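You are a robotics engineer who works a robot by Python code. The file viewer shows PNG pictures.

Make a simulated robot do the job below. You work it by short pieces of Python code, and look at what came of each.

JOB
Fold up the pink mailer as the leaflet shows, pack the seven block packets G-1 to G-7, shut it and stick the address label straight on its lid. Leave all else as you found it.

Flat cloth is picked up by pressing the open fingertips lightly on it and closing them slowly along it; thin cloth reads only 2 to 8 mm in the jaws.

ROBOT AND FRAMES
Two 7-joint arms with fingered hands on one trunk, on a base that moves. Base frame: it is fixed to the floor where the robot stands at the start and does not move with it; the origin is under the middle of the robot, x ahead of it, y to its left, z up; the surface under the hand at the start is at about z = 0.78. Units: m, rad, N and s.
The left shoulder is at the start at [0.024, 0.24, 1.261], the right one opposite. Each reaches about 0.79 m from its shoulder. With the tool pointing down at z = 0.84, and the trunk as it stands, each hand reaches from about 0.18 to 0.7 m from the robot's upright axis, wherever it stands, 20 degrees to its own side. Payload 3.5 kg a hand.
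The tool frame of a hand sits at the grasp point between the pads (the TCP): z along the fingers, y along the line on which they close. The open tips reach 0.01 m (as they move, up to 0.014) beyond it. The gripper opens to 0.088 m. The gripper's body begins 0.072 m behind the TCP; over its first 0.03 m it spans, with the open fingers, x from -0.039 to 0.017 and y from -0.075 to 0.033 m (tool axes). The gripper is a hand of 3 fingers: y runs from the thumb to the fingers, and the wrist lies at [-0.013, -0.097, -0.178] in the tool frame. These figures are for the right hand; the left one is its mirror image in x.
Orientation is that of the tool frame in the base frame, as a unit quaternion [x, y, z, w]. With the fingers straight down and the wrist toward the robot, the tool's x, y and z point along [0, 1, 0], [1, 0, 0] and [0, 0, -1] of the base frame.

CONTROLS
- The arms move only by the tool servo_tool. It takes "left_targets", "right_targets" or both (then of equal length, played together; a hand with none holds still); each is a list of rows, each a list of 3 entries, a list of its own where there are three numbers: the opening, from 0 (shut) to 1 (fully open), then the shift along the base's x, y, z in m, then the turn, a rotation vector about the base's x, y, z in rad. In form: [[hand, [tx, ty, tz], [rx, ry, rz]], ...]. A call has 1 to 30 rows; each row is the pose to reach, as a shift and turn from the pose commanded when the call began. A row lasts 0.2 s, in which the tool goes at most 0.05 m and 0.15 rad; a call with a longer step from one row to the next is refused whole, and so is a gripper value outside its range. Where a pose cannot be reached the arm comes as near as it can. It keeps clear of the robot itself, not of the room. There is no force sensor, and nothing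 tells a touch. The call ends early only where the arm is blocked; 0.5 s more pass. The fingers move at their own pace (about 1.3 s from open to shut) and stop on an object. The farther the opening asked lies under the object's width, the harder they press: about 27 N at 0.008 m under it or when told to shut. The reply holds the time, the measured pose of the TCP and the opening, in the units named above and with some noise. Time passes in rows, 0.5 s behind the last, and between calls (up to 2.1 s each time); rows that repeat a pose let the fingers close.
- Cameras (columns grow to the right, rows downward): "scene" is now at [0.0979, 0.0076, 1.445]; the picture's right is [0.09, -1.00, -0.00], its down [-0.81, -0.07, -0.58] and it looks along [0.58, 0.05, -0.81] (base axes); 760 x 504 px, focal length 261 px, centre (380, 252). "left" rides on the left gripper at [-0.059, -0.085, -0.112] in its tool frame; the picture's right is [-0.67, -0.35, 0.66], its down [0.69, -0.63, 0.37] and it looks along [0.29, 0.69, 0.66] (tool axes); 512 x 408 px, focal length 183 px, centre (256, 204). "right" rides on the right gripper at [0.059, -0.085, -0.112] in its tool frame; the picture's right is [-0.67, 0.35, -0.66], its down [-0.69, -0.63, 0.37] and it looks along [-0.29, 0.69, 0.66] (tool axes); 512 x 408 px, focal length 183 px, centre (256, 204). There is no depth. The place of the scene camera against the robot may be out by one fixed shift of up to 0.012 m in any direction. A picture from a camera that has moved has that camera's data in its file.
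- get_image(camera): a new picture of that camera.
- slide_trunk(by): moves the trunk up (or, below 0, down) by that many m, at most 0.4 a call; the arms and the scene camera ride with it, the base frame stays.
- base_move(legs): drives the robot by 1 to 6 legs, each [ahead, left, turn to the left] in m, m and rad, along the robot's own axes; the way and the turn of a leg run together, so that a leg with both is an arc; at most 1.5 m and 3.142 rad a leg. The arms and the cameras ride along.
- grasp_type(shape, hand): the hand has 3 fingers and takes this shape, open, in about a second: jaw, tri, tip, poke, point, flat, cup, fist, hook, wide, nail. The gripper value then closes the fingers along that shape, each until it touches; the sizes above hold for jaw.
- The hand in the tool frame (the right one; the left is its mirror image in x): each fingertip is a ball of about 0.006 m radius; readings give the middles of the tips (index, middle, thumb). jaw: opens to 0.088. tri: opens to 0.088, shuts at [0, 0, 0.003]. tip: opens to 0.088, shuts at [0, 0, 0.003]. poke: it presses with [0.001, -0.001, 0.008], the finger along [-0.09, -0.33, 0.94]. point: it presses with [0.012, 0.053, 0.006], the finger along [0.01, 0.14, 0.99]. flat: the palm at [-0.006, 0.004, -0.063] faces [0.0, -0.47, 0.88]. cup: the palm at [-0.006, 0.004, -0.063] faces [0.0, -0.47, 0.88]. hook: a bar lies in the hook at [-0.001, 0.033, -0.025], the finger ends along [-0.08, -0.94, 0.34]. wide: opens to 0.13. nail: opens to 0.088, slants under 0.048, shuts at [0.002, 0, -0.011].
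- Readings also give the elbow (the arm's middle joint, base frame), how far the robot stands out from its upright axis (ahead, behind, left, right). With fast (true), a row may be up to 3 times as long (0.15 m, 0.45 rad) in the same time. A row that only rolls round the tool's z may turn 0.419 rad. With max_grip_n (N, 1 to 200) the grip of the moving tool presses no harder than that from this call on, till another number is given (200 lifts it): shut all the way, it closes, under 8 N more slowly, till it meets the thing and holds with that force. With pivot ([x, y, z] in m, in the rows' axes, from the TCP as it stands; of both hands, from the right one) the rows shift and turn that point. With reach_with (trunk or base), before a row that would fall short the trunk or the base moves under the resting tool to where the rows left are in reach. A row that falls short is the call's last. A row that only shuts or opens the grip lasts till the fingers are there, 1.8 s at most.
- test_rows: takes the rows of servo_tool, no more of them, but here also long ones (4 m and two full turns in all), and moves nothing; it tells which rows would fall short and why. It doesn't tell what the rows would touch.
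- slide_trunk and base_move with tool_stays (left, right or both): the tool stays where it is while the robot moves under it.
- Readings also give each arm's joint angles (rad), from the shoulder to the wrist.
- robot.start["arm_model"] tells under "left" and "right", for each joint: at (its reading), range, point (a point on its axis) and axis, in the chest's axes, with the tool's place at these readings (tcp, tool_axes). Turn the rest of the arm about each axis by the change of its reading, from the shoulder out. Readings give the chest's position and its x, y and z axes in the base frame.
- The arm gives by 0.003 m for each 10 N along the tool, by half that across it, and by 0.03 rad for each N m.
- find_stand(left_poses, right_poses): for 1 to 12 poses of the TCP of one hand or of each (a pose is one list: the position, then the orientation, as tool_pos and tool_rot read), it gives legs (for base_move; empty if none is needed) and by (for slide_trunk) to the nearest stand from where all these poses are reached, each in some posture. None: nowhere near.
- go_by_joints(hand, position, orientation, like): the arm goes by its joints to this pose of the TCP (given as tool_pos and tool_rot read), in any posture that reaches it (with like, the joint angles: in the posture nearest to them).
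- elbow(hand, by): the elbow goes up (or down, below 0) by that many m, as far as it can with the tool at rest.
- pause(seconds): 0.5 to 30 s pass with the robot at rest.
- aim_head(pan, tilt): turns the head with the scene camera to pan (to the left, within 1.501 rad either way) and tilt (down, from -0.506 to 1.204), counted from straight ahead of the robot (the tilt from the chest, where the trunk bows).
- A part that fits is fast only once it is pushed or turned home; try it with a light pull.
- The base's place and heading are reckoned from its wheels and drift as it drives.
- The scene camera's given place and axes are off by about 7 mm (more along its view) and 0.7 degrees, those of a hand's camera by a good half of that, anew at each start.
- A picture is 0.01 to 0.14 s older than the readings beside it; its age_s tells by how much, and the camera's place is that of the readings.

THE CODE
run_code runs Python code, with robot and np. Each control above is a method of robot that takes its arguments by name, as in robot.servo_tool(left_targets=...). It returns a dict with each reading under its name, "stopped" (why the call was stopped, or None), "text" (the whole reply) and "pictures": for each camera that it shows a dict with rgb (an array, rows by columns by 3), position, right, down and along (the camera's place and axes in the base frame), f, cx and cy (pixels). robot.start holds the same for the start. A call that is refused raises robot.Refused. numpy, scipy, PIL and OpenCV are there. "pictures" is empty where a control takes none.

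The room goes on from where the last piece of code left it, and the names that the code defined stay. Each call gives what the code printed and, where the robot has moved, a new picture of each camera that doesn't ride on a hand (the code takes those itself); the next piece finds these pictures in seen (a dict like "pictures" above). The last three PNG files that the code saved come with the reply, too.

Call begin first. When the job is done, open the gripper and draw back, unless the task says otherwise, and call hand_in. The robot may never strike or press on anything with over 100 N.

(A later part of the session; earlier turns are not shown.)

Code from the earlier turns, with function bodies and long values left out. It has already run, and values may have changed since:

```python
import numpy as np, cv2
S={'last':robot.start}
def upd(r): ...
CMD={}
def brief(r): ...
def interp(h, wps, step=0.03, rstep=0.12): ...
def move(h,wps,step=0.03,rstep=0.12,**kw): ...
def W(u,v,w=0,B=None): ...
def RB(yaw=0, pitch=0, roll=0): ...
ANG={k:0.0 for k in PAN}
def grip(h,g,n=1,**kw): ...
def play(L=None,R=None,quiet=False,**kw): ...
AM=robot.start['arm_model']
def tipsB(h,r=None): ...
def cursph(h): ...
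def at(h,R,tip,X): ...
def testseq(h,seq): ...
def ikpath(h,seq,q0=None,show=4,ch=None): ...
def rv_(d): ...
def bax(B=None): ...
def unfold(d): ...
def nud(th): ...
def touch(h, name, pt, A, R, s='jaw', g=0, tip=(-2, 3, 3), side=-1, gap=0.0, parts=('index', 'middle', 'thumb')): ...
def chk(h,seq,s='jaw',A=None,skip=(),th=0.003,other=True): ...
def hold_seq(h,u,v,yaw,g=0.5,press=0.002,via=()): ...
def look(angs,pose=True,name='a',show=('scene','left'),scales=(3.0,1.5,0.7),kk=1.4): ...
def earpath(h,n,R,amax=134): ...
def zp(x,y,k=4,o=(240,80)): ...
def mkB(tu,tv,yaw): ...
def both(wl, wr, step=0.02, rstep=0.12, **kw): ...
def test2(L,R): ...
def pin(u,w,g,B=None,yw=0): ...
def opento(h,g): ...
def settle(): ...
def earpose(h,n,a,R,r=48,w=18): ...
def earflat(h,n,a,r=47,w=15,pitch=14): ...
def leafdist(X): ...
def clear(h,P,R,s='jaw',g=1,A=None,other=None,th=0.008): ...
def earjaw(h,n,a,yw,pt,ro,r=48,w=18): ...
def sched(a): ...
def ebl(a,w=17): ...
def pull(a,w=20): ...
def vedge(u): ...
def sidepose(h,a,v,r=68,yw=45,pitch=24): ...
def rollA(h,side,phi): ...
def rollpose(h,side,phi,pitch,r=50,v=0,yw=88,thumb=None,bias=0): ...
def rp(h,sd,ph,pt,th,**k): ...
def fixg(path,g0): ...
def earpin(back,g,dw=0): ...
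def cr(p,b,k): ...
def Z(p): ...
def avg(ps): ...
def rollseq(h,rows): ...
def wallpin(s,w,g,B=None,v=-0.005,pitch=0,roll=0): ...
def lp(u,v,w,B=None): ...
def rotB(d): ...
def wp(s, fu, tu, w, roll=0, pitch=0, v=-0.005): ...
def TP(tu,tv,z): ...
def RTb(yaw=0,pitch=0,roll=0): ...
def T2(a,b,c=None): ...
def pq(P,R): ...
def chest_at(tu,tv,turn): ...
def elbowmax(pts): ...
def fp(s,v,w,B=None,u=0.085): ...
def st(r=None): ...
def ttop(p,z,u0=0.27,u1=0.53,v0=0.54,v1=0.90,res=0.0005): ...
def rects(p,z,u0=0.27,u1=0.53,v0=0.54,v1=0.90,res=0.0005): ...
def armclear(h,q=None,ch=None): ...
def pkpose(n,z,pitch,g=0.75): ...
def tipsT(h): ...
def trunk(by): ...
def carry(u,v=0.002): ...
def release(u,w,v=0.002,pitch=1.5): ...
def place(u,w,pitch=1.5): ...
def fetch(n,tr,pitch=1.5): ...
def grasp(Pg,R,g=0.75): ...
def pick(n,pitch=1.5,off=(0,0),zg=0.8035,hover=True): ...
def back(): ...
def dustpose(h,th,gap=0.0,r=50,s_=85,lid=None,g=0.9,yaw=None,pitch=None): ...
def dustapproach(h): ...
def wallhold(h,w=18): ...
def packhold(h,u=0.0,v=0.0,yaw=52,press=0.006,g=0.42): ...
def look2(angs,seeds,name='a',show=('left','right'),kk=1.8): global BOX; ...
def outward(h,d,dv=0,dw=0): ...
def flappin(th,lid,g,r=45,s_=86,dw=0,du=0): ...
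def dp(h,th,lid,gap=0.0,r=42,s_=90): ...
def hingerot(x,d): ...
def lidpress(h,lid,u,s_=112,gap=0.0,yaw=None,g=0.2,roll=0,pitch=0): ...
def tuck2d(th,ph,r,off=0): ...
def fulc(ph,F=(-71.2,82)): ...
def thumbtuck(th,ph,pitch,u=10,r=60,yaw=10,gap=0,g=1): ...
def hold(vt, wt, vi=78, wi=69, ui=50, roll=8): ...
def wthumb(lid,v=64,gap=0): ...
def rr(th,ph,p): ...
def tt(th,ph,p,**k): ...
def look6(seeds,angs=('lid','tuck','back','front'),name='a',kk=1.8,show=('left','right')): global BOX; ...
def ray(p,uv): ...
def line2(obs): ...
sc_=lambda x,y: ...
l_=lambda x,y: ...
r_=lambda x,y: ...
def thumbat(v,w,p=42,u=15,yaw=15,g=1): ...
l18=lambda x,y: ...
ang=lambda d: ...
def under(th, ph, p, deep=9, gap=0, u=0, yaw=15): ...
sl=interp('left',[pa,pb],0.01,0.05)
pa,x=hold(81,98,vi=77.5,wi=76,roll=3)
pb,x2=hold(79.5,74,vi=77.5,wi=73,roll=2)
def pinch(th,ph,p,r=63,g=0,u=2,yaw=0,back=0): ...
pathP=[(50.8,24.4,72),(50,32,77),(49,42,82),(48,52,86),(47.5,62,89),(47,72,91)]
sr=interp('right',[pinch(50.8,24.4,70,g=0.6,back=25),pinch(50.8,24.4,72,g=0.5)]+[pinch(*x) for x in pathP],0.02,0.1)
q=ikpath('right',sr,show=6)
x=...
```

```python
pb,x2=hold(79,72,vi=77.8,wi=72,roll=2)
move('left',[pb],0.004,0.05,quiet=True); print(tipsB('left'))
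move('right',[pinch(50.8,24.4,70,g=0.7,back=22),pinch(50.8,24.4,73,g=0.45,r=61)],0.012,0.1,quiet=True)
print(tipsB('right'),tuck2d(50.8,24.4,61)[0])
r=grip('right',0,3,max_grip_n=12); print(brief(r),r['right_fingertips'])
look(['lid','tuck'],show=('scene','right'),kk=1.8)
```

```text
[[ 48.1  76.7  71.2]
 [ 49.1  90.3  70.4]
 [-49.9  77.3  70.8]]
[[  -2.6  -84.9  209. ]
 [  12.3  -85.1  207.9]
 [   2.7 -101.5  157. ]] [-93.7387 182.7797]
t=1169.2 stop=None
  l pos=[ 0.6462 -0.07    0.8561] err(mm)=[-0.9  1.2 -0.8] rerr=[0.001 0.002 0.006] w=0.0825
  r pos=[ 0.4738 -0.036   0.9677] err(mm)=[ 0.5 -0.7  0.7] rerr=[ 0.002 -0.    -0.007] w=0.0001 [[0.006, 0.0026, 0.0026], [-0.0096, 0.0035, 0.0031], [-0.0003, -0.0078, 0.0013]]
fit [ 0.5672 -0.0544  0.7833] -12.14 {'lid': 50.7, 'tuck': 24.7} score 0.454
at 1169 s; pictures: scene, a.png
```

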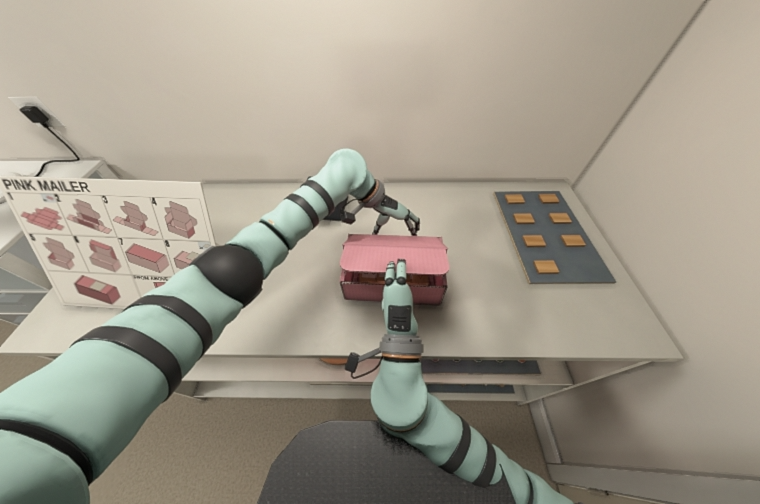

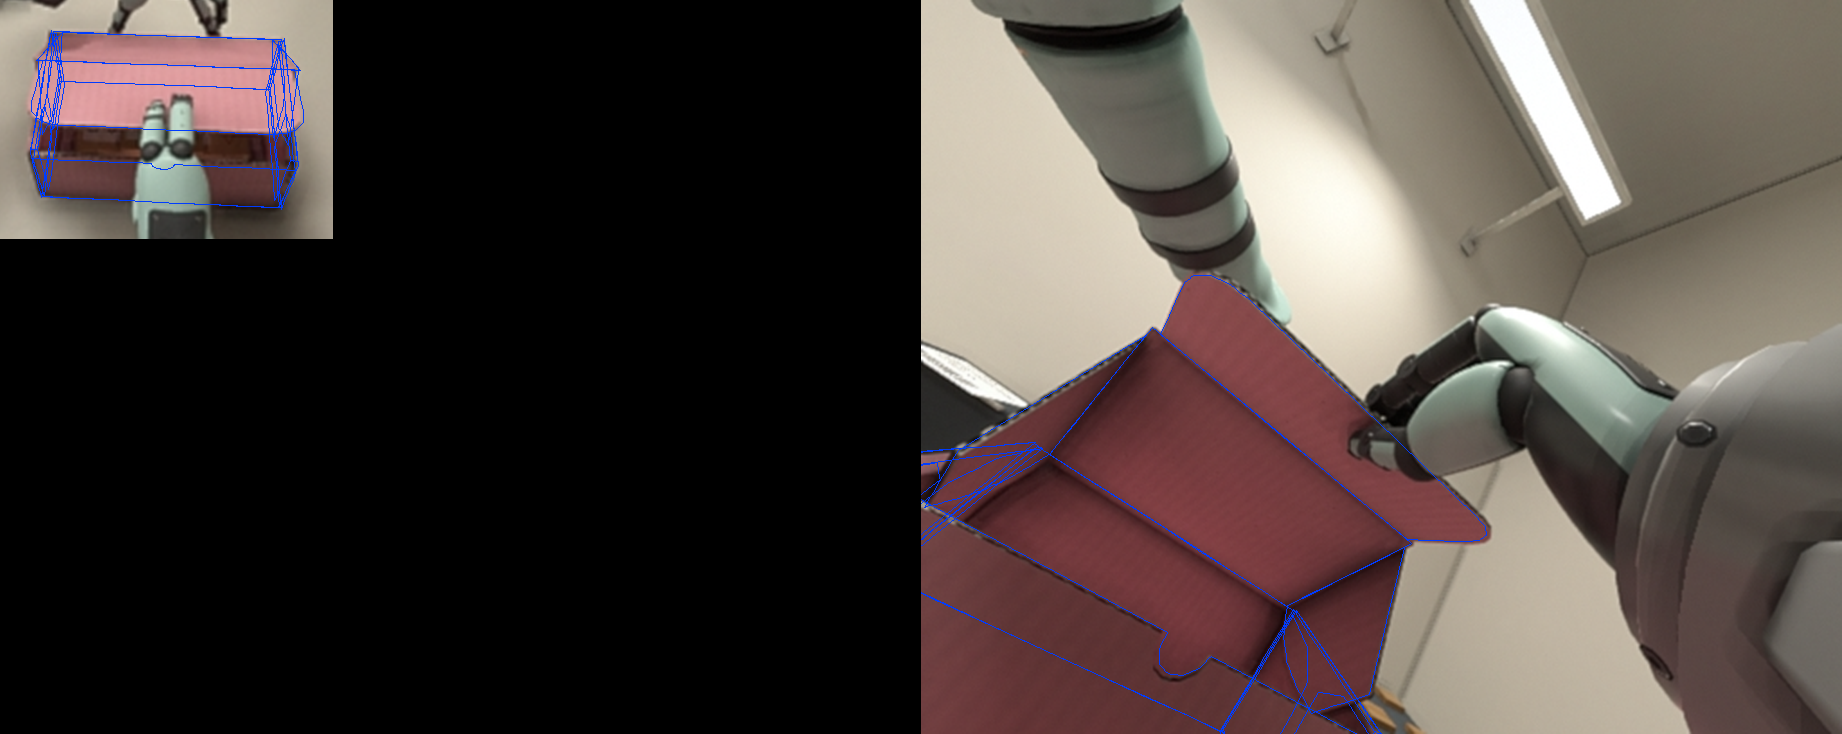

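```python
move('right',[pinch(*x,r=61) for x in [(50.4,28,76),(50,33,79),(49.5,39,83),(49,45,86),(48.5,52,88)]],0.005,0.05)
print(S['last']['right_fingertips'],tipsB('left'))
ANG.update(lid=48.5,tuck=52)
r6=look6([dict(lid=l,tuck=t,tilt=tl) for l,t,tl in ((48.5,52,0),(52,46,0),(52,48,-3))],angs=('lid','tuck'))
```

```text
t=1171.8 stop=None
  l pos=[ 0.646  -0.0709  0.8574] err(mm)=[-1.1  0.3  0.5] rerr=[0.001 0.002 0.006] w=0.0827
  r pos=[ 0.4719 -0.0366  0.9456] err(mm)=[-2.7 -0.1  2. ] rerr=[-0.004 -0.002 -0.001] w=0.0001
[[0.006, 0.0019, 0.0034], [-0.0096, 0.0035, 0.0031], [-0.0003, -0.0078, 0.0013]] [[ 49.5  77.6  72.8]
 [ 49.2  91.6  72.1]
 [-50.   79.4  72.7]]
0.471 {'lid': 51.4, 'tuck': 41.1} [-0.9  4.9 -1.5] -12.1 [ 0.9 -0.2]
0.467 {'lid': 54.3, 'tuck': 44.7} [-1.2  0.3  2.5] -12.1 [-2.3 -0. ]
0.446 {'lid': 50.2, 'tuck': 51.3} [-1.   4.3 -2.4] -12.5 [ 0.2 -0.2]
at 1172 s; pictures: scene, a.png
```

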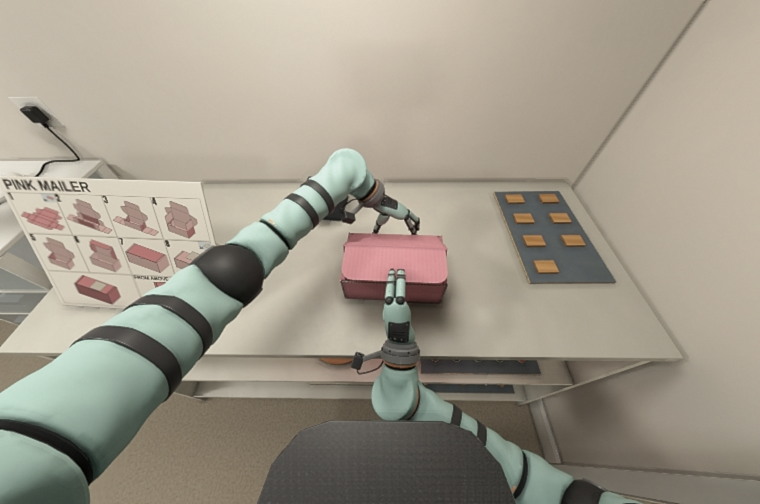

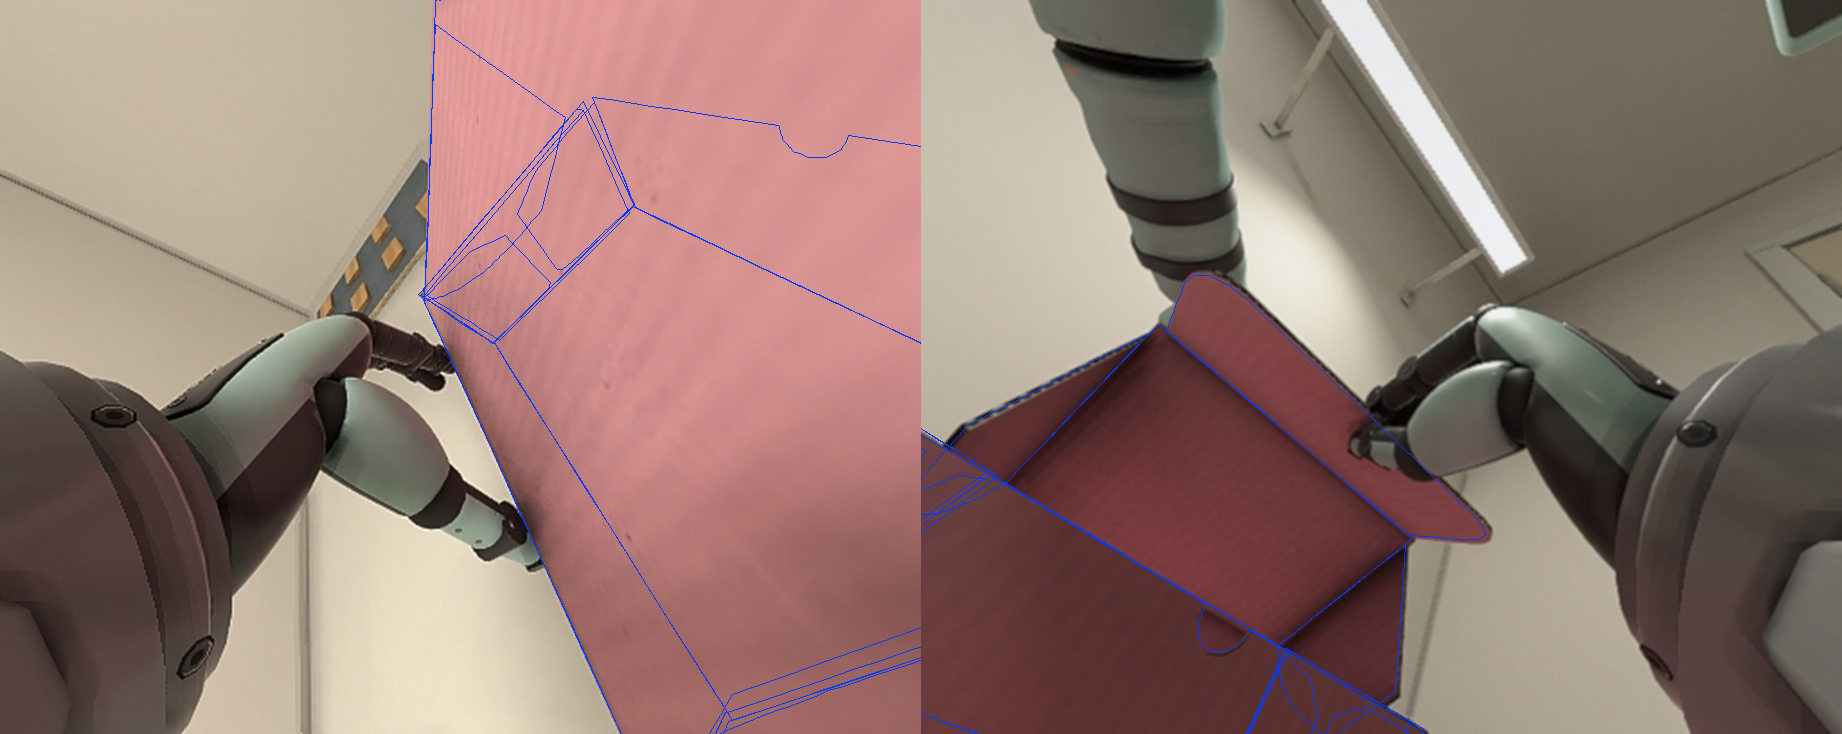

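```python
BOX=dict(c=W(-0.001,0.004,0),yaw=-12.1)
wp_=[pinch(*x,r=61) for x in [(49.5,50,89),(49,55,90),(48.5,60,90),(48,65,90),(47.5,70,90)]]
q=ikpath('right',wp_,show=2); print(armclear('right',q))
move('right',wp_,0.004,0.05,max_grip_n=6)
print(S['last']['right_fingertips'],tipsB('left'),armclear('right'))
ANG.update(lid=48.5,tuck=68)
r6=look6([dict(lid=l,tuck=t,tilt=tl) for l,t,tl in ((48.5,68,0),(52,60,0),(54,62,-3),(52,52,0))],angs=('lid','tuck'))
```

```text
0 [ 0.16  0.17 -0.97  1.74 -1.74 -1.36  2.22] err 0.2 elbow [0.204 0.149 0.864] wrist [-0.042  0.296  0.849]
   4 [ 0.18  0.16 -0.96  1.65 -1.76 -1.4   2.31] err 0.0 elbow [0.201 0.156 0.865] wrist [-0.041  0.307  0.831]
   max err mm 0.2
{'leaf': np.float64(0.357), 'table': np.float64(0.024), 'wall': np.float64(0.296)}
t=1174.1 stop=None
  l pos=[ 0.6476 -0.0707  0.8582] err(mm)=[0.5 0.5 1.3] rerr=[-0.001  0.002  0.008] w=0.0797
  r pos=[ 0.4833 -0.0376  0.9306] err(mm)=[-2.7  0.4  2.4] rerr=[-0.002 -0.009  0.002] w=0.0001
[[0.0054, 0.0016, 0.0028], [-0.0105, 0.0029, 0.0029], [0.0002, -0.01, 0.0034]] [[ 50.   75.2  73.7]
 [ 49.7  89.2  73. ]
 [-46.9  77.2  73.8]] {'leaf': np.float64(0.359), 'table': np.float64(0.029), 'wall': np.float64(0.294)}
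0.494 {'lid': 49.0, 'tuck': 67.2} [1.1 0.3 0.1] -13.0 [-0.2 -0.1]
0.493 {'lid': 53.2, 'tuck': 62.3} [ 1.  -3.7  3.9] -12.7 [-3.7 -0.4]
0.477 {'lid': 50.1, 'tuck': 60.8} [1.3 0.3 0.3] -13.0 [-0.5 -0.4]
at 1175 s; pictures: scene, a.png
```

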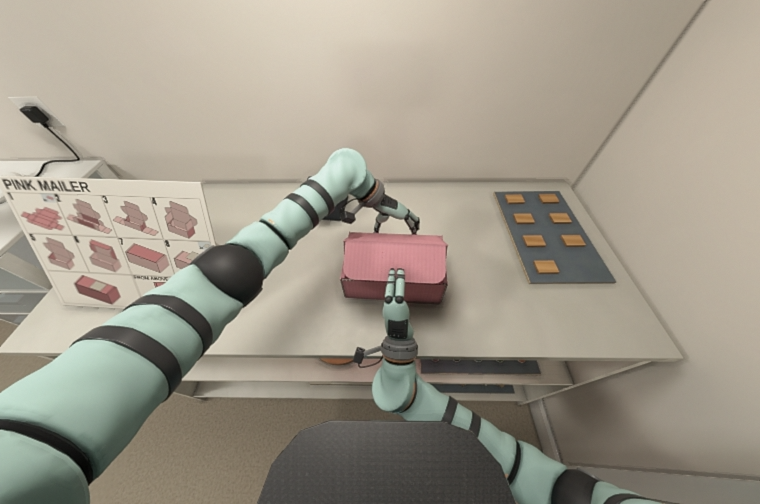

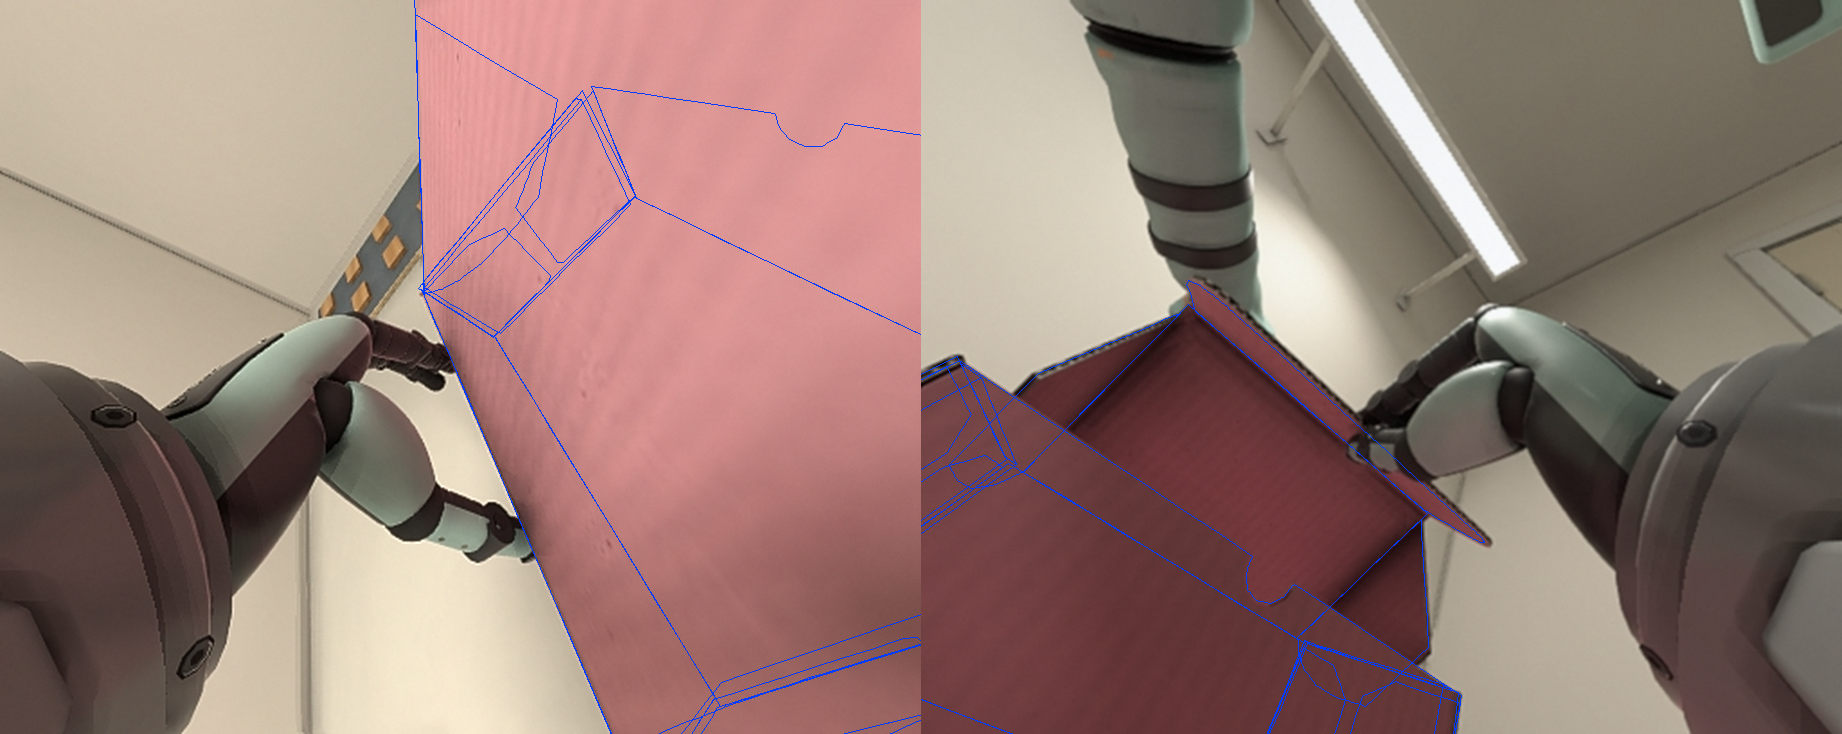

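```python
wp_=[pinch(*x,r=61) for x in [(47.5,74,90),(47.5,79,90)]]
q=ikpath('right',wp_,show=1); print(armclear('right',q))
move('right',wp_,0.004,0.05)
print(S['last']['right_fingertips'],S['last']['left_fingertips'],tipsB('left'),armclear('right'))
upd(robot.pause(seconds=15))
ANG.update(lid=49,tuck=76)
r6=look6([dict(lid=l,tuck=t,tilt=tl) for l,t,tl in ((48.5,76,0),(52,70,0),(54,70,-3))],angs=('lid','tuck'))
```

```text
0 [ 0.19  0.15 -0.96  1.63 -1.76 -1.41  2.32] err 0.1 elbow [0.2   0.157 0.865] wrist [-0.041  0.309  0.828]
   max err mm 0.1
{'leaf': np.float64(0.354), 'table': np.float64(0.016), 'wall': np.float64(0.299)}
t=1178.1 stop=None
  l pos=[ 0.6471 -0.0708  0.8587] err(mm)=[0.  0.4 1.8] rerr=[-0.001  0.002  0.008] w=0.0774
  r pos=[ 0.4881 -0.0396  0.9228] err(mm)=[-2.9 -0.6  2.7] rerr=[-0.006 -0.017 -0.003] w=0.0001
[[0.0048, 0.0029, 0.0034], [-0.0104, 0.0054, 0.0045], [0.0002, -0.01, 0.0034]] [[-0.0053, 0.0411, 0.0038], [0.0087, 0.05, 0.0029], [0.0009, -0.0465, -0.0003]] [[ 41.7  74.4  72. ]
 [ 49.9  88.7  73.5]
 [-46.2  76.3  75.1]] {'leaf': np.float64(0.356), 'table': np.float64(0.019), 'wall': np.float64(0.296)}
0.507 {'lid': 48.6, 'tuck': 73.5} [ 0.5 -0.5 -0.6] -12.6 [-0.3 -0.2]
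0.504 {'lid': 48.4, 'tuck': 75.8} [ 0.5 -0.5 -0.6] -12.6 [-0.  -0.2]
0.499 {'lid': 49.2, 'tuck': 71.9} [ 0.4 -0.4 -0.5] -12.6 [-0.4 -0.3]
at 1194 s; pictures: scene, a.png
```

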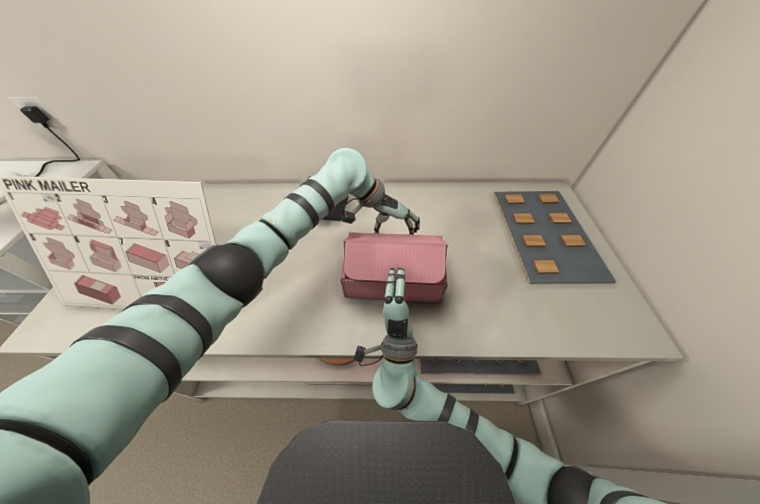

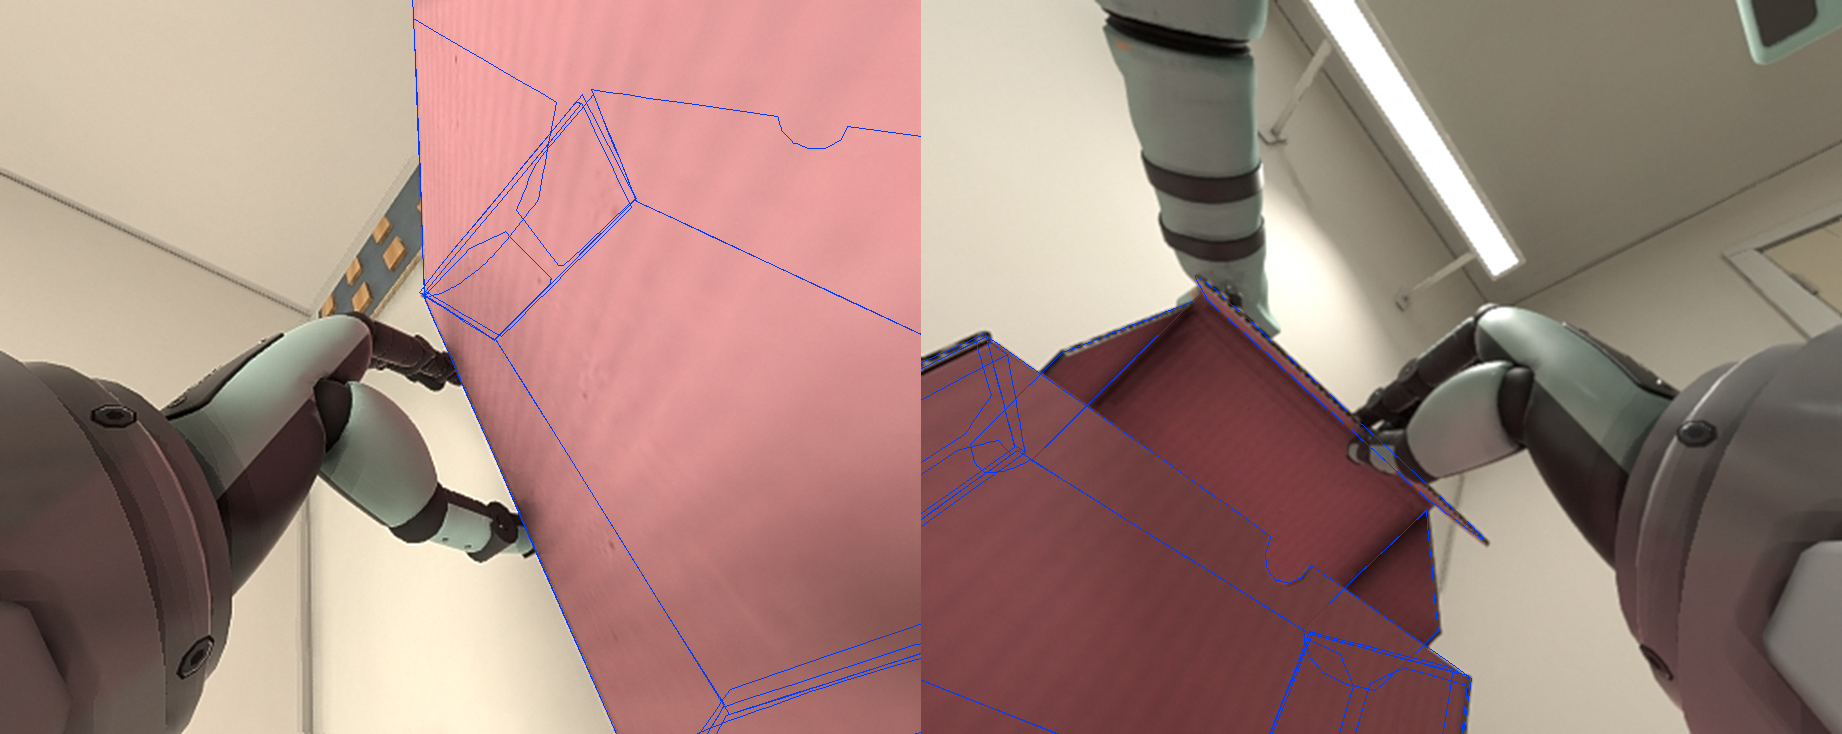

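```python
move('right',[pinch(*x,r=61) for x in [(48,70,89),(49,60,87),(50,54,85)]],0.005,0.05,quiet=True)
move('right',[pinch(50,54,85,r=61,g=0.5)],0.005,0.05,quiet=True,max_grip_n=20); w=opento('right',0.5); print(w)
P,R,g=CMD['right']; move('right',[(P-R.apply([0,0,0.04]),R,0.5)],0.01)
look2(['lid','tuck'],[dict(lid=l,tuck=t) for l in (49,53) for t in (42,50,58)],name='a'); print(tipsB('left'),tipsB('right'))
```

```text
0.0445
t=1202.0 stop=None
  l pos=[ 0.6449 -0.0714  0.856 ] err(mm)=[-2.2 -0.2 -0.9] rerr=[-0.003  0.002  0.004] w=0.0809
  r pos=[ 0.4374 -0.0306  0.9417] err(mm)=[-0.9 -2.8  0.8] rerr=[-0.004 -0.001 -0.   ] w=0.0445
fit [ 0.5646 -0.0534  0.7833] -11.75 {'lid': 49.5, 'tuck': 56.8} score 0.466
[[ 50.4  79.7  71.6]
 [ 51.   92.9  70.9]
 [-49.4  80.3  70.4]] [[  -2.1 -123.9  186. ]
 [  13.  -124.4  186.5]
 [   3.1 -128.7  128.9]]
at 1203 s; pictures: scene, a.png
```

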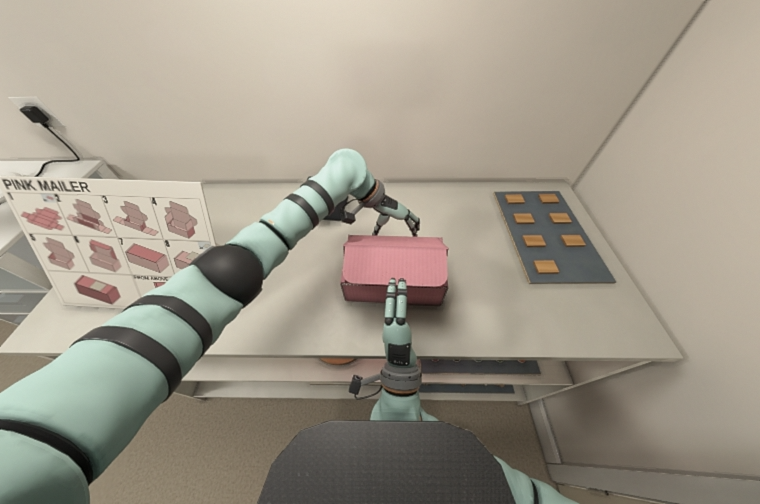

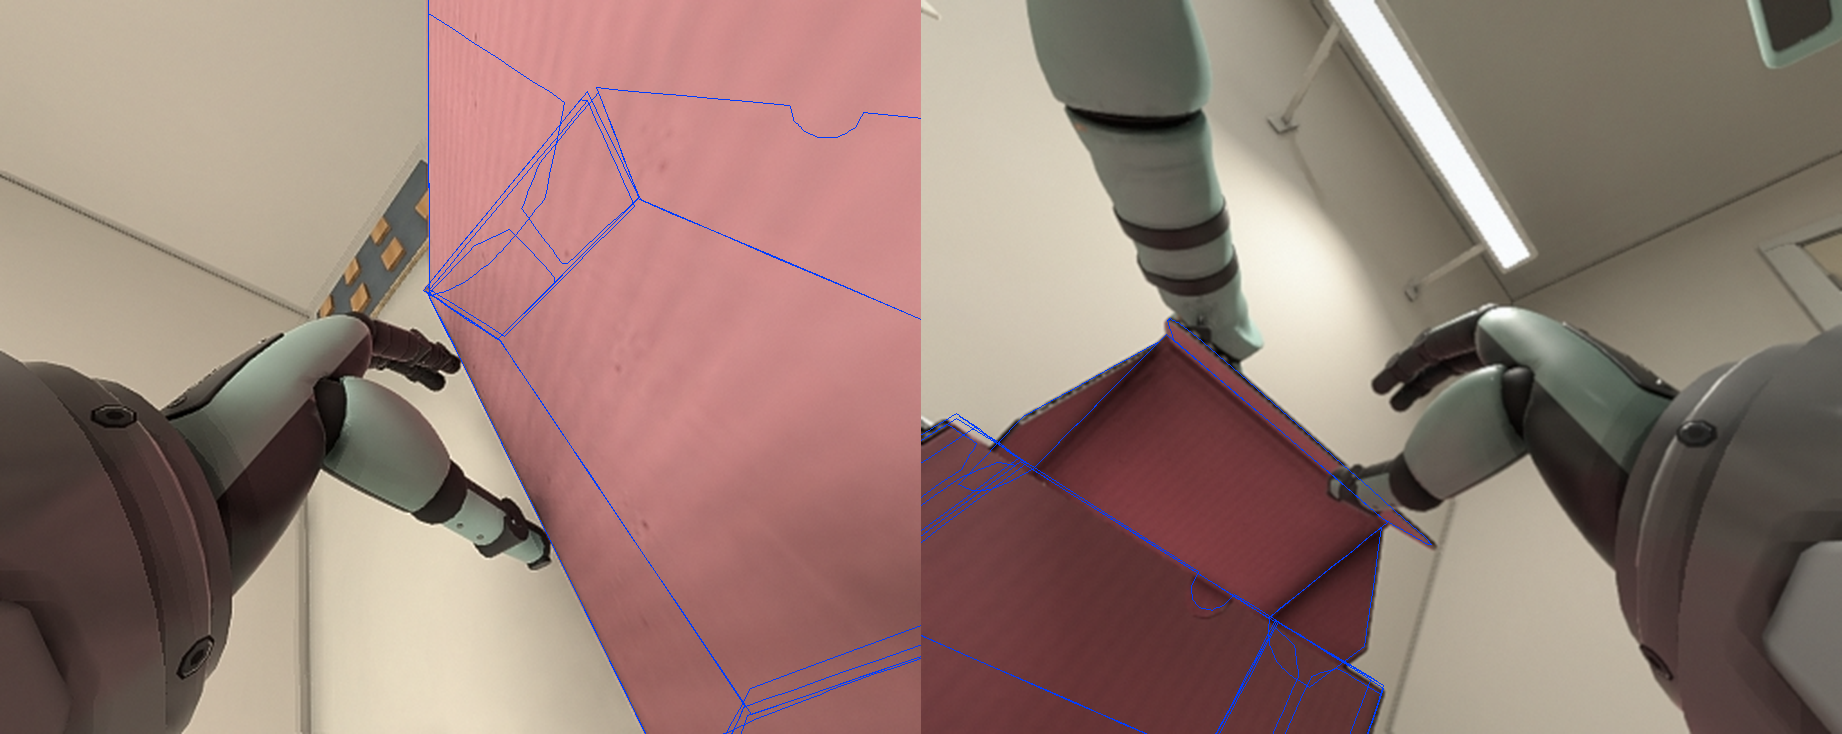

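```python
B_free=dict(BOX); B_load=dict(c=W(0,0.0035,0),yaw=-12.2)
def rr(th,ph,p): return 59-7.5*np.radians((th+ph-106)-(p-42))
def tt(th,ph,p,**k): return thumbtuck(th,ph,p,r=rr(th,ph,p),u=0,yaw=12,**k)
pre=[(W(0.003,-0.135,0.185),RB(5,70),0.8),thumbat(-128,185,52,u=0,yaw=12),tt(49.5,56.8,42,gap=14),tt(49.5,56.8,42,gap=3)]
sp=interp('right',pre,0.015,0.1); print(chk('right',sp,th=0.012)); testseq('right',sp); q=ikpath('right',sp,show=4)
BOX=dict(B_load)
pathF=[(49.5,58,42),(50,64,41),(50.5,70,40),(51,76,39),(51.5,82,38),(52,88,37),(52.5,94,36),(53,100,35),(53.5,105,34),(54,109,33),(56,110,33),(58,110,33),(60.5,109,33),(63,107,33)]
for x in pathF[::2]+pathF[-1:]: P,R,g=tt(*x); print(x,tuck2d(x[0],x[1],74.5)[0].round(1),clear('right',P,R,'jaw',1,dict(ANG,lid=x[0],tuck=x[1]),cursph('left'),0.015))
ikpath('right',[tt(*x) for x in pathF],q0=q)
BOX=dict(B_free)
```

```text
{'tuck:thumb_tip': (2, 10)}
test right : every row is in reach
   0 [ 0.03  0.2  -1.04  1.97 -1.65 -1.24  1.97] err 0.0 elbow [0.215 0.106 0.864] wrist [-0.037  0.242  0.886]
   3 [-0.04  0.16 -0.97  2.25 -1.24 -1.    1.42] err 0.1 elbow [0.203 0.087 0.864] wrist [-0.019  0.239  0.964]
   6 [ 0.06 -0.   -0.83  2.39 -0.55 -1.14  0.84] err 0.1 elbow [0.157 0.119 0.862] wrist [-0.007  0.272  1.041]
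   10 [ 0.16 -0.09 -0.66  2.27 -0.28 -1.26  0.74] err 0.0 elbow [0.131 0.15  0.867] wrist [-0.009  0.323  1.048]
   max err mm 0.1
(49.5, 58, 42) [-103.9  147.1] {'tuck:thumb': 15, 'tuck:thumb_tip': -1}
(50.5, 70, 40) [-98.5 129.9] {'tuck:thumb': 15, 'tuck:thumb_tip': -1}
(51.5, 82, 38) [-89.8 114.6] {'tuck:thumb': 14, 'tuck:thumb_tip': -1}
(52.5, 94, 36) [-78.4 101.9] {'tuck:thumb': 12, 'tuck:thumb_tip': -1}
(53.5, 105, 34) [-66.   92.9] {'tuck:thumb': 10, 'tuck:thumb_tip': -1}
(56, 110, 33) [-60.1  85.1] {'tuck:thumb': 8, 'tuck:thumb_tip': -1}
(60.5, 109, 33) [-61.2  75.1] {'tuck:thumb': 7, 'tuck:thumb_tip': -1}
(63, 107, 33) [-63.3  69.8] {'front:thumb_tip': 12, 'tuck:thumb': 7, 'tuck:thumb_tip': -1}
   0 [ 0.16 -0.09 -0.66  2.25 -0.3  -1.25  0.75] err 0.1 elbow [0.132 0.152 0.867] wrist [-0.011  0.328  1.044]
   4 [ 0.17 -0.09 -0.61  2.18 -0.25 -1.24  0.75] err 0.1 elbow [0.132 0.156 0.867] wrist [-0.012  0.345  1.029]
   8 [ 0.22 -0.11 -0.55  2.1  -0.17 -1.26  0.74] err 0.1 elbow [0.128 0.171 0.87 ] wrist [-0.012  0.37   1.023]
   13 [ 0.2  -0.08 -0.56  2.06 -0.2  -1.21  0.76] err 0.1 elbow [0.134 0.164 0.868] wrist [-0.013  0.37   1.004]
   max err mm 0.1
at 1205 s; pictures: scene
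```

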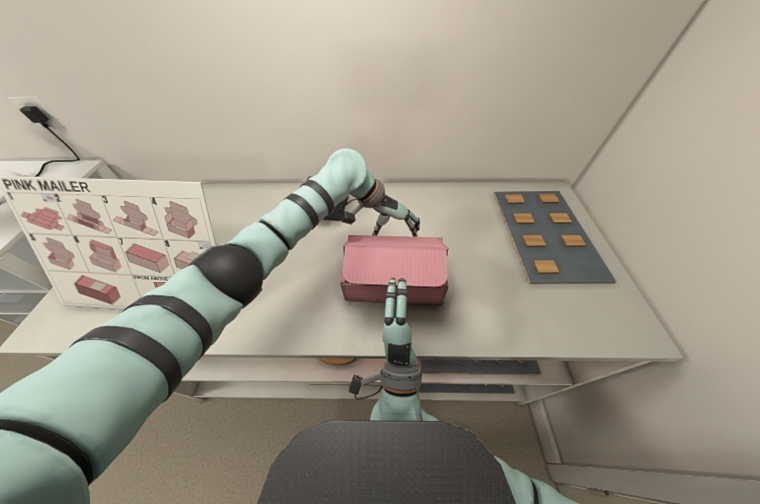

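```python
play(R=sp,quiet=True)
BOX=dict(B_load)
move('right',[tt(*x) for x in pathF[:6]],0.005,0.05)
print(tipsB('left'),tipsB('right'),tuck2d(52,88,rr(52,88,37),7.5)[0])
ANG.update(lid=52,tuck=88)
r6=look6([dict(lid=l,tuck=t,tilt=0) for l,t in ((52,88),(55,82),(59,78),(63,72))],angs=('lid','tuck'))
```

```text
t=1212.4 stop=None
  l pos=[ 0.6453 -0.0715  0.8559] err(mm)=[-1.8 -0.3 -1. ] rerr=[-0.003  0.002  0.004] w=0.0855
  r pos=[ 0.5335 -0.0392  0.9434] err(mm)=[ 1.3 -1.2  0.7] rerr=[ 0.006 -0.    -0.002] w=0.0879
[[ 49.9  77.   71.5]
 [ 50.3  90.2  70.8]
 [-50.   76.9  70.3]] [[-20.7   2.5 188.5]
 [ -6.2   6.  188. ]
 [ -0.2 -77.4 127.5]] [-76.9122 128.5262]
0.5 {'lid': 63.7, 'tuck': 63.1} [-0.   0.8  1.4] -11.8 [1.1 0.2]
0.398 {'lid': 59.5, 'tuck': 78.0} [-0.5  0.7 -0.2] -12.0 [-0.2 -0.2]
0.37 {'lid': 55.1, 'tuck': 82.0} [-0.6  0.2  1.1] -11.8 [0.1 0.1]
at 1212 s; pictures: scene, a.png
```

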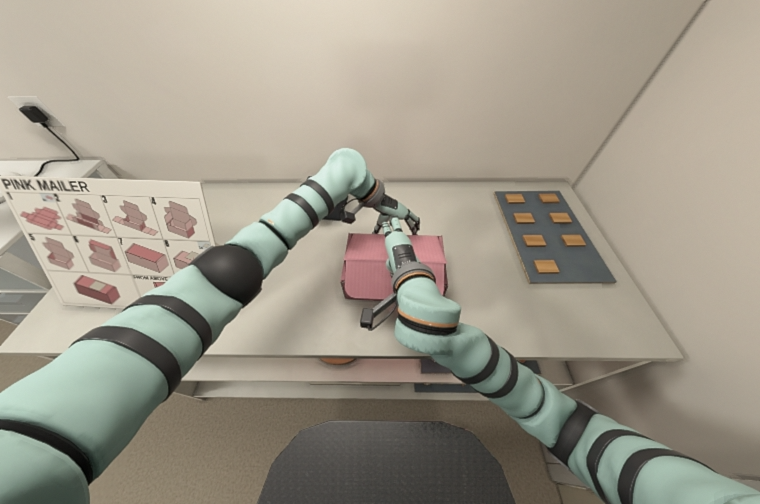

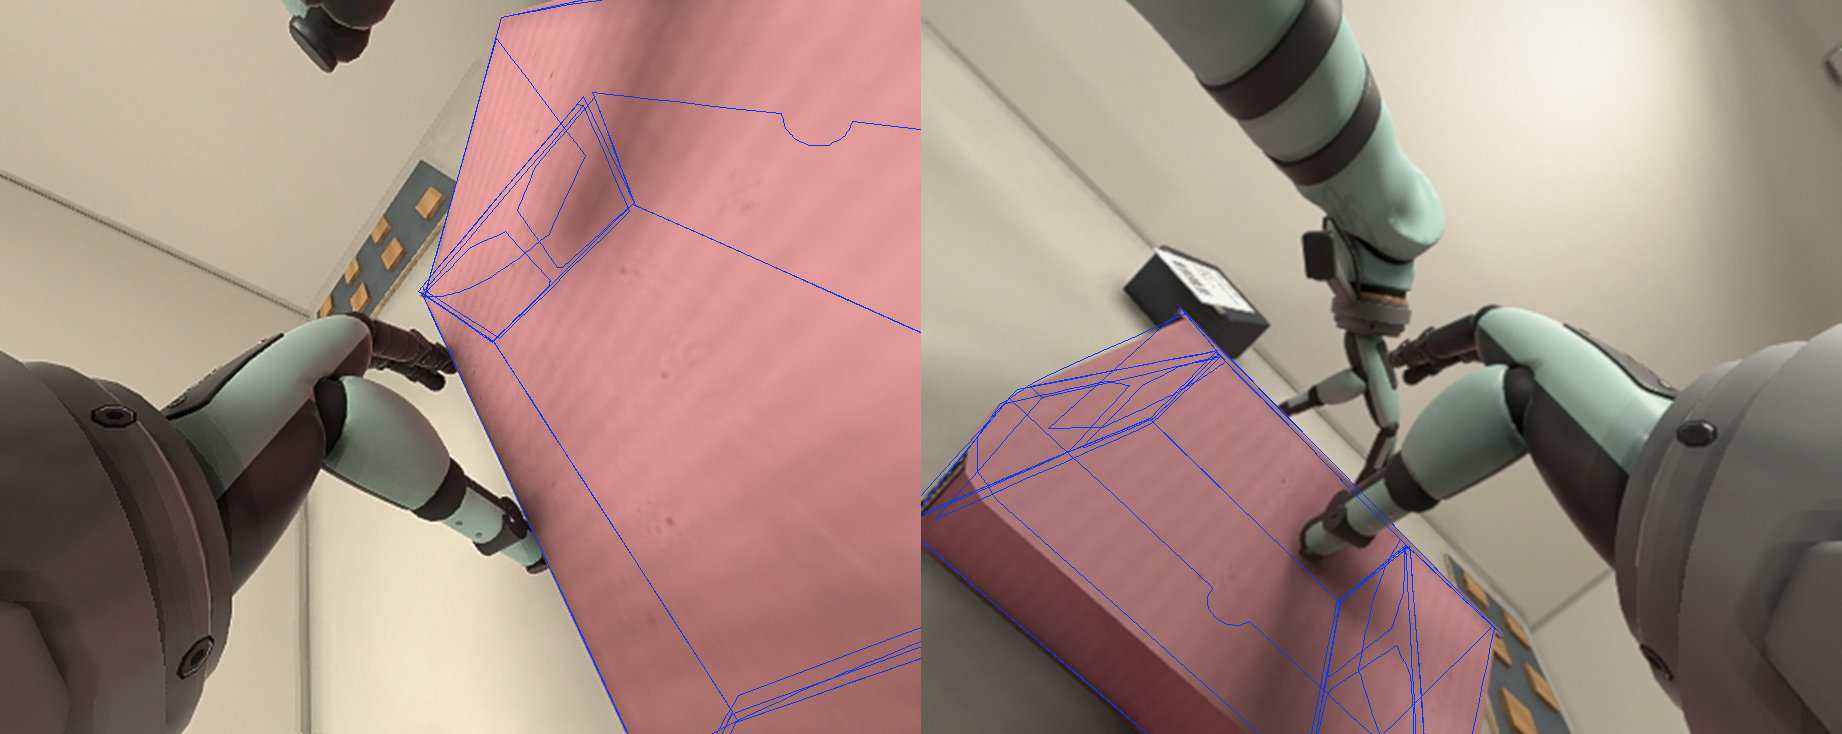

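```python
move('right',[thumbat(-92,148,38,u=0,yaw=12),thumbat(-112,172,44,u=0,yaw=12),thumbat(-135,180,54,u=0,yaw=10)],0.012,0.1,quiet=True)
look2(['lid','tuck'],[dict(lid=l,tuck=t) for l in (54,58,62) for t in (52,58)],name='a'); print(tipsB('left'),tipsB('right'))
```

```text
fit [ 0.5677 -0.0553  0.7833] -12.2 {'lid': 63.9, 'tuck': 61.9} score 0.523
[[ 48.6  77.1  71.4]
 [ 49.   90.3  70.7]
 [-51.3  77.   70.2]] [[ -15.2  -75.6  260.1]
 [  -0.6  -72.5  259.8]
 [   0.4 -134.3  179.8]]
at 1215 s; pictures: scene, a.png
```

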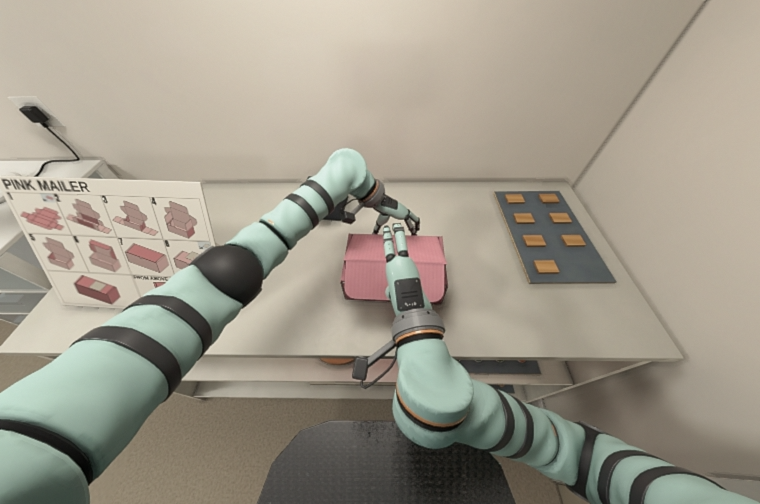

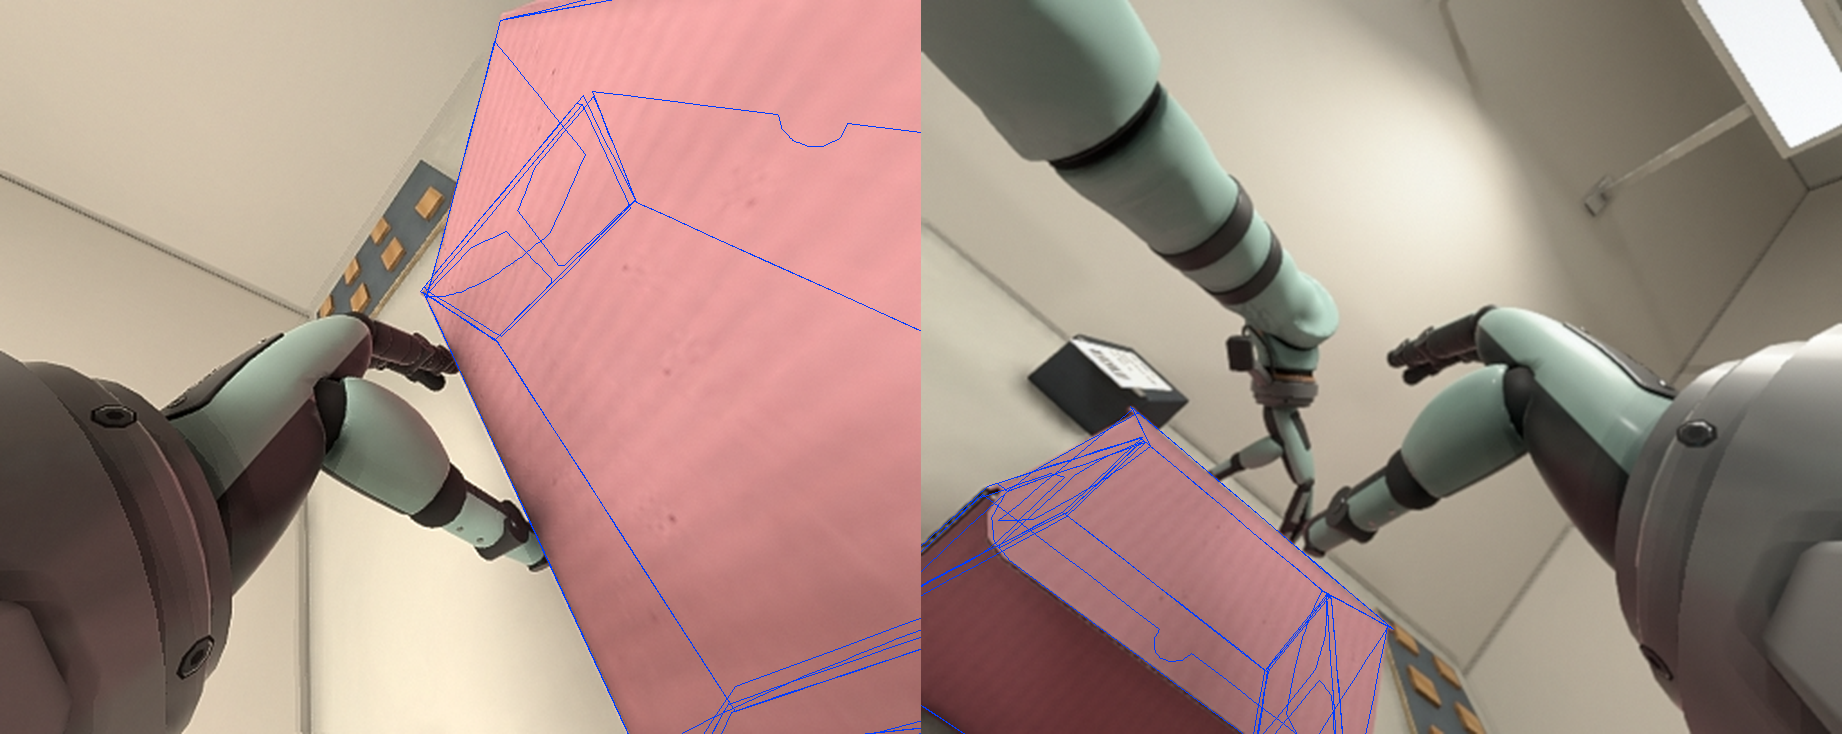

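```python
print(np.array(AM['right']['range']).round(2).tolist())
def rr(th,ph,p): return 65-7.5*np.radians((th+ph-126)-(p-20))
def tt(th,ph,p,**k): return thumbtuck(th,ph,p,r=rr(th,ph,p),u=0,yaw=12,**k)
pathF=[(64,62,20),(64.5,68,21),(65,74,23),(65,80,25),(64,86,26),(61,93,25),(57,100,24),(54,106,23),(54,109,23),(57,110,23),(60,109,23),(63,107,23)]
for x in pathF: P,R,g=tt(*x); print(x,tuck2d(x[0],x[1],74.5)[0].round(1),clear('right',P,R,'jaw',1,dict(ANG,lid=x[0],tuck=x[1]),cursph('left'),0.015))
pre=[thumbat(-128,150,36,u=0,yaw=12),tt(64,62,24,gap=12),tt(64,62,20,gap=3)]
sp=interp('right',pre,0.015,0.08); print(chk('right',sp,th=0.012)); testseq('right',sp+[tt(*x) for x in pathF]); q=ikpath('right',sp+[tt(*x) for x in pathF],show=7)
```

```text
[[-1.15, 2.97], [-0.4, 2.57], [-2.57, 2.57], [0.03, 2.51], [-2.86, 2.86], [-2.86, 2.86], [-3.0, 3.0]]
(64, 62, 20) [-111.7   97.3] {'lid:index_tip': 8, 'lid:middle_tip': 9, 'tuck:thumb': 13, 'tuck:thumb_tip': -1}
(64.5, 68, 21) [-106.9   89.7] {'lid:index': 15, 'lid:index_tip': 5, 'lid:middle_tip': 7, 'tuck:thumb': 12, 'tuck:thumb_tip': -1}
(65, 74, 23) [-101.3   82.7] {'lid:index': 14, 'lid:index_tip': 5, 'lid:middle_tip': 6, 'tuck:thumb': 11, 'tuck:thumb_tip': -1}
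(65, 80, 25) [-95.2  77.9] {'lid:index': 14, 'lid:index_tip': 6, 'lid:middle_tip': 7, 'tuck:thumb': 10, 'tuck:thumb_tip': -1}
(64, 86, 26) [-88.7  76.6] {'front:thumb_tip': 12, 'lid:index': 14, 'lid:index_tip': 7, 'lid:middle_tip': 8, 'tuck:thumb': 10, 'tuck:thumb_tip': -1}
(61, 93, 25) [-80.9  80.4] {'front:thumb_tip': 10, 'lid:index_tip': 8, 'lid:middle_tip': 10, 'tuck:thumb': 9, 'tuck:thumb_tip': -1}
(57, 100, 24) [-72.5  86.8] {'front:thumb_tip': 15, 'lid:index_tip': 12, 'lid:middle_tip': 13, 'tuck:thumb': 8, 'tuck:thumb_tip': -1}
(54, 106, 23) [-64.8  91.2] {'lid:index_tip': 15, 'tuck:thumb': 7, 'tuck:thumb_tip': -1}
(54, 109, 23) [-61.1  90. ] {'tuck:thumb': 6, 'tuck:thumb_tip': -1}
(57, 110, 23) [-60.1  82.8] {'lid:index_tip': 14, 'lid:thumb': 13, 'tuck:thumb': 5, 'tuck:thumb_tip': -1}
(60, 109, 23) [-61.3  76.3] {'front:thumb_tip': 10, 'lid:index_tip': 11, 'lid:middle_tip': 12, 'lid:thumb': 11, 'tuck:thumb': 5, 'tuck:thumb_tip': -1}
(63, 107, 23) [-63.3  69.8] {'front:thumb_tip': 6, 'lid:index_tip': 7, 'lid:middle_tip': 8, 'lid:thumb': 10, 'tuck:thumb': 4, 'tuck:thumb_tip': -1}
{'tuck:thumb_tip': (2, 7), 'lid:index_tip': (9, 7), 'lid:middle_tip': (10, 7)}
test right : every row is in reach
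   0 [ 0.35  0.23 -0.98  2.37 -0.42 -1.59  1.31] err 0.0 elbow [0.215 0.209 0.875] wrist [-0.014  0.272  1.036]
   3 [ 0.34  0.14 -0.84  2.33 -0.11 -1.68  1.18] err 0.0 elbow [0.192 0.207 0.873] wrist [-0.013  0.302  1.05 ]
   6 [ 0.35  0.07 -0.72  2.21  0.1  -1.76  1.12] err 0.0 elbow [0.172 0.21  0.873] wrist [-0.017  0.341  1.046]
   9 [ 0.36  0.07 -0.68  2.14  0.15 -1.74  1.11] err 0.0 elbow [0.172 0.216 0.875] wrist [-0.018  0.36   1.036]
   12 [ 0.38  0.14 -0.73  2.11  0.04 -1.58  1.16] err 0.1 elbow [0.193 0.221 0.877] wrist [-0.015  0.363  1.014]
   15 [ 0.45  0.1  -0.64  2.06  0.17 -1.66  1.1 ] err 0.0 elbow [0.178 0.243 0.885] wrist [-0.016  0.392  1.036]
   19 [ 0.43  0.13 -0.67  2.02  0.13 -1.58  1.13] err 0.1 elbow [0.187 0.237 0.882] wrist [-0.016  0.391  1.015]
   max err mm 0.1
at 1215 s; pictures: scene
```

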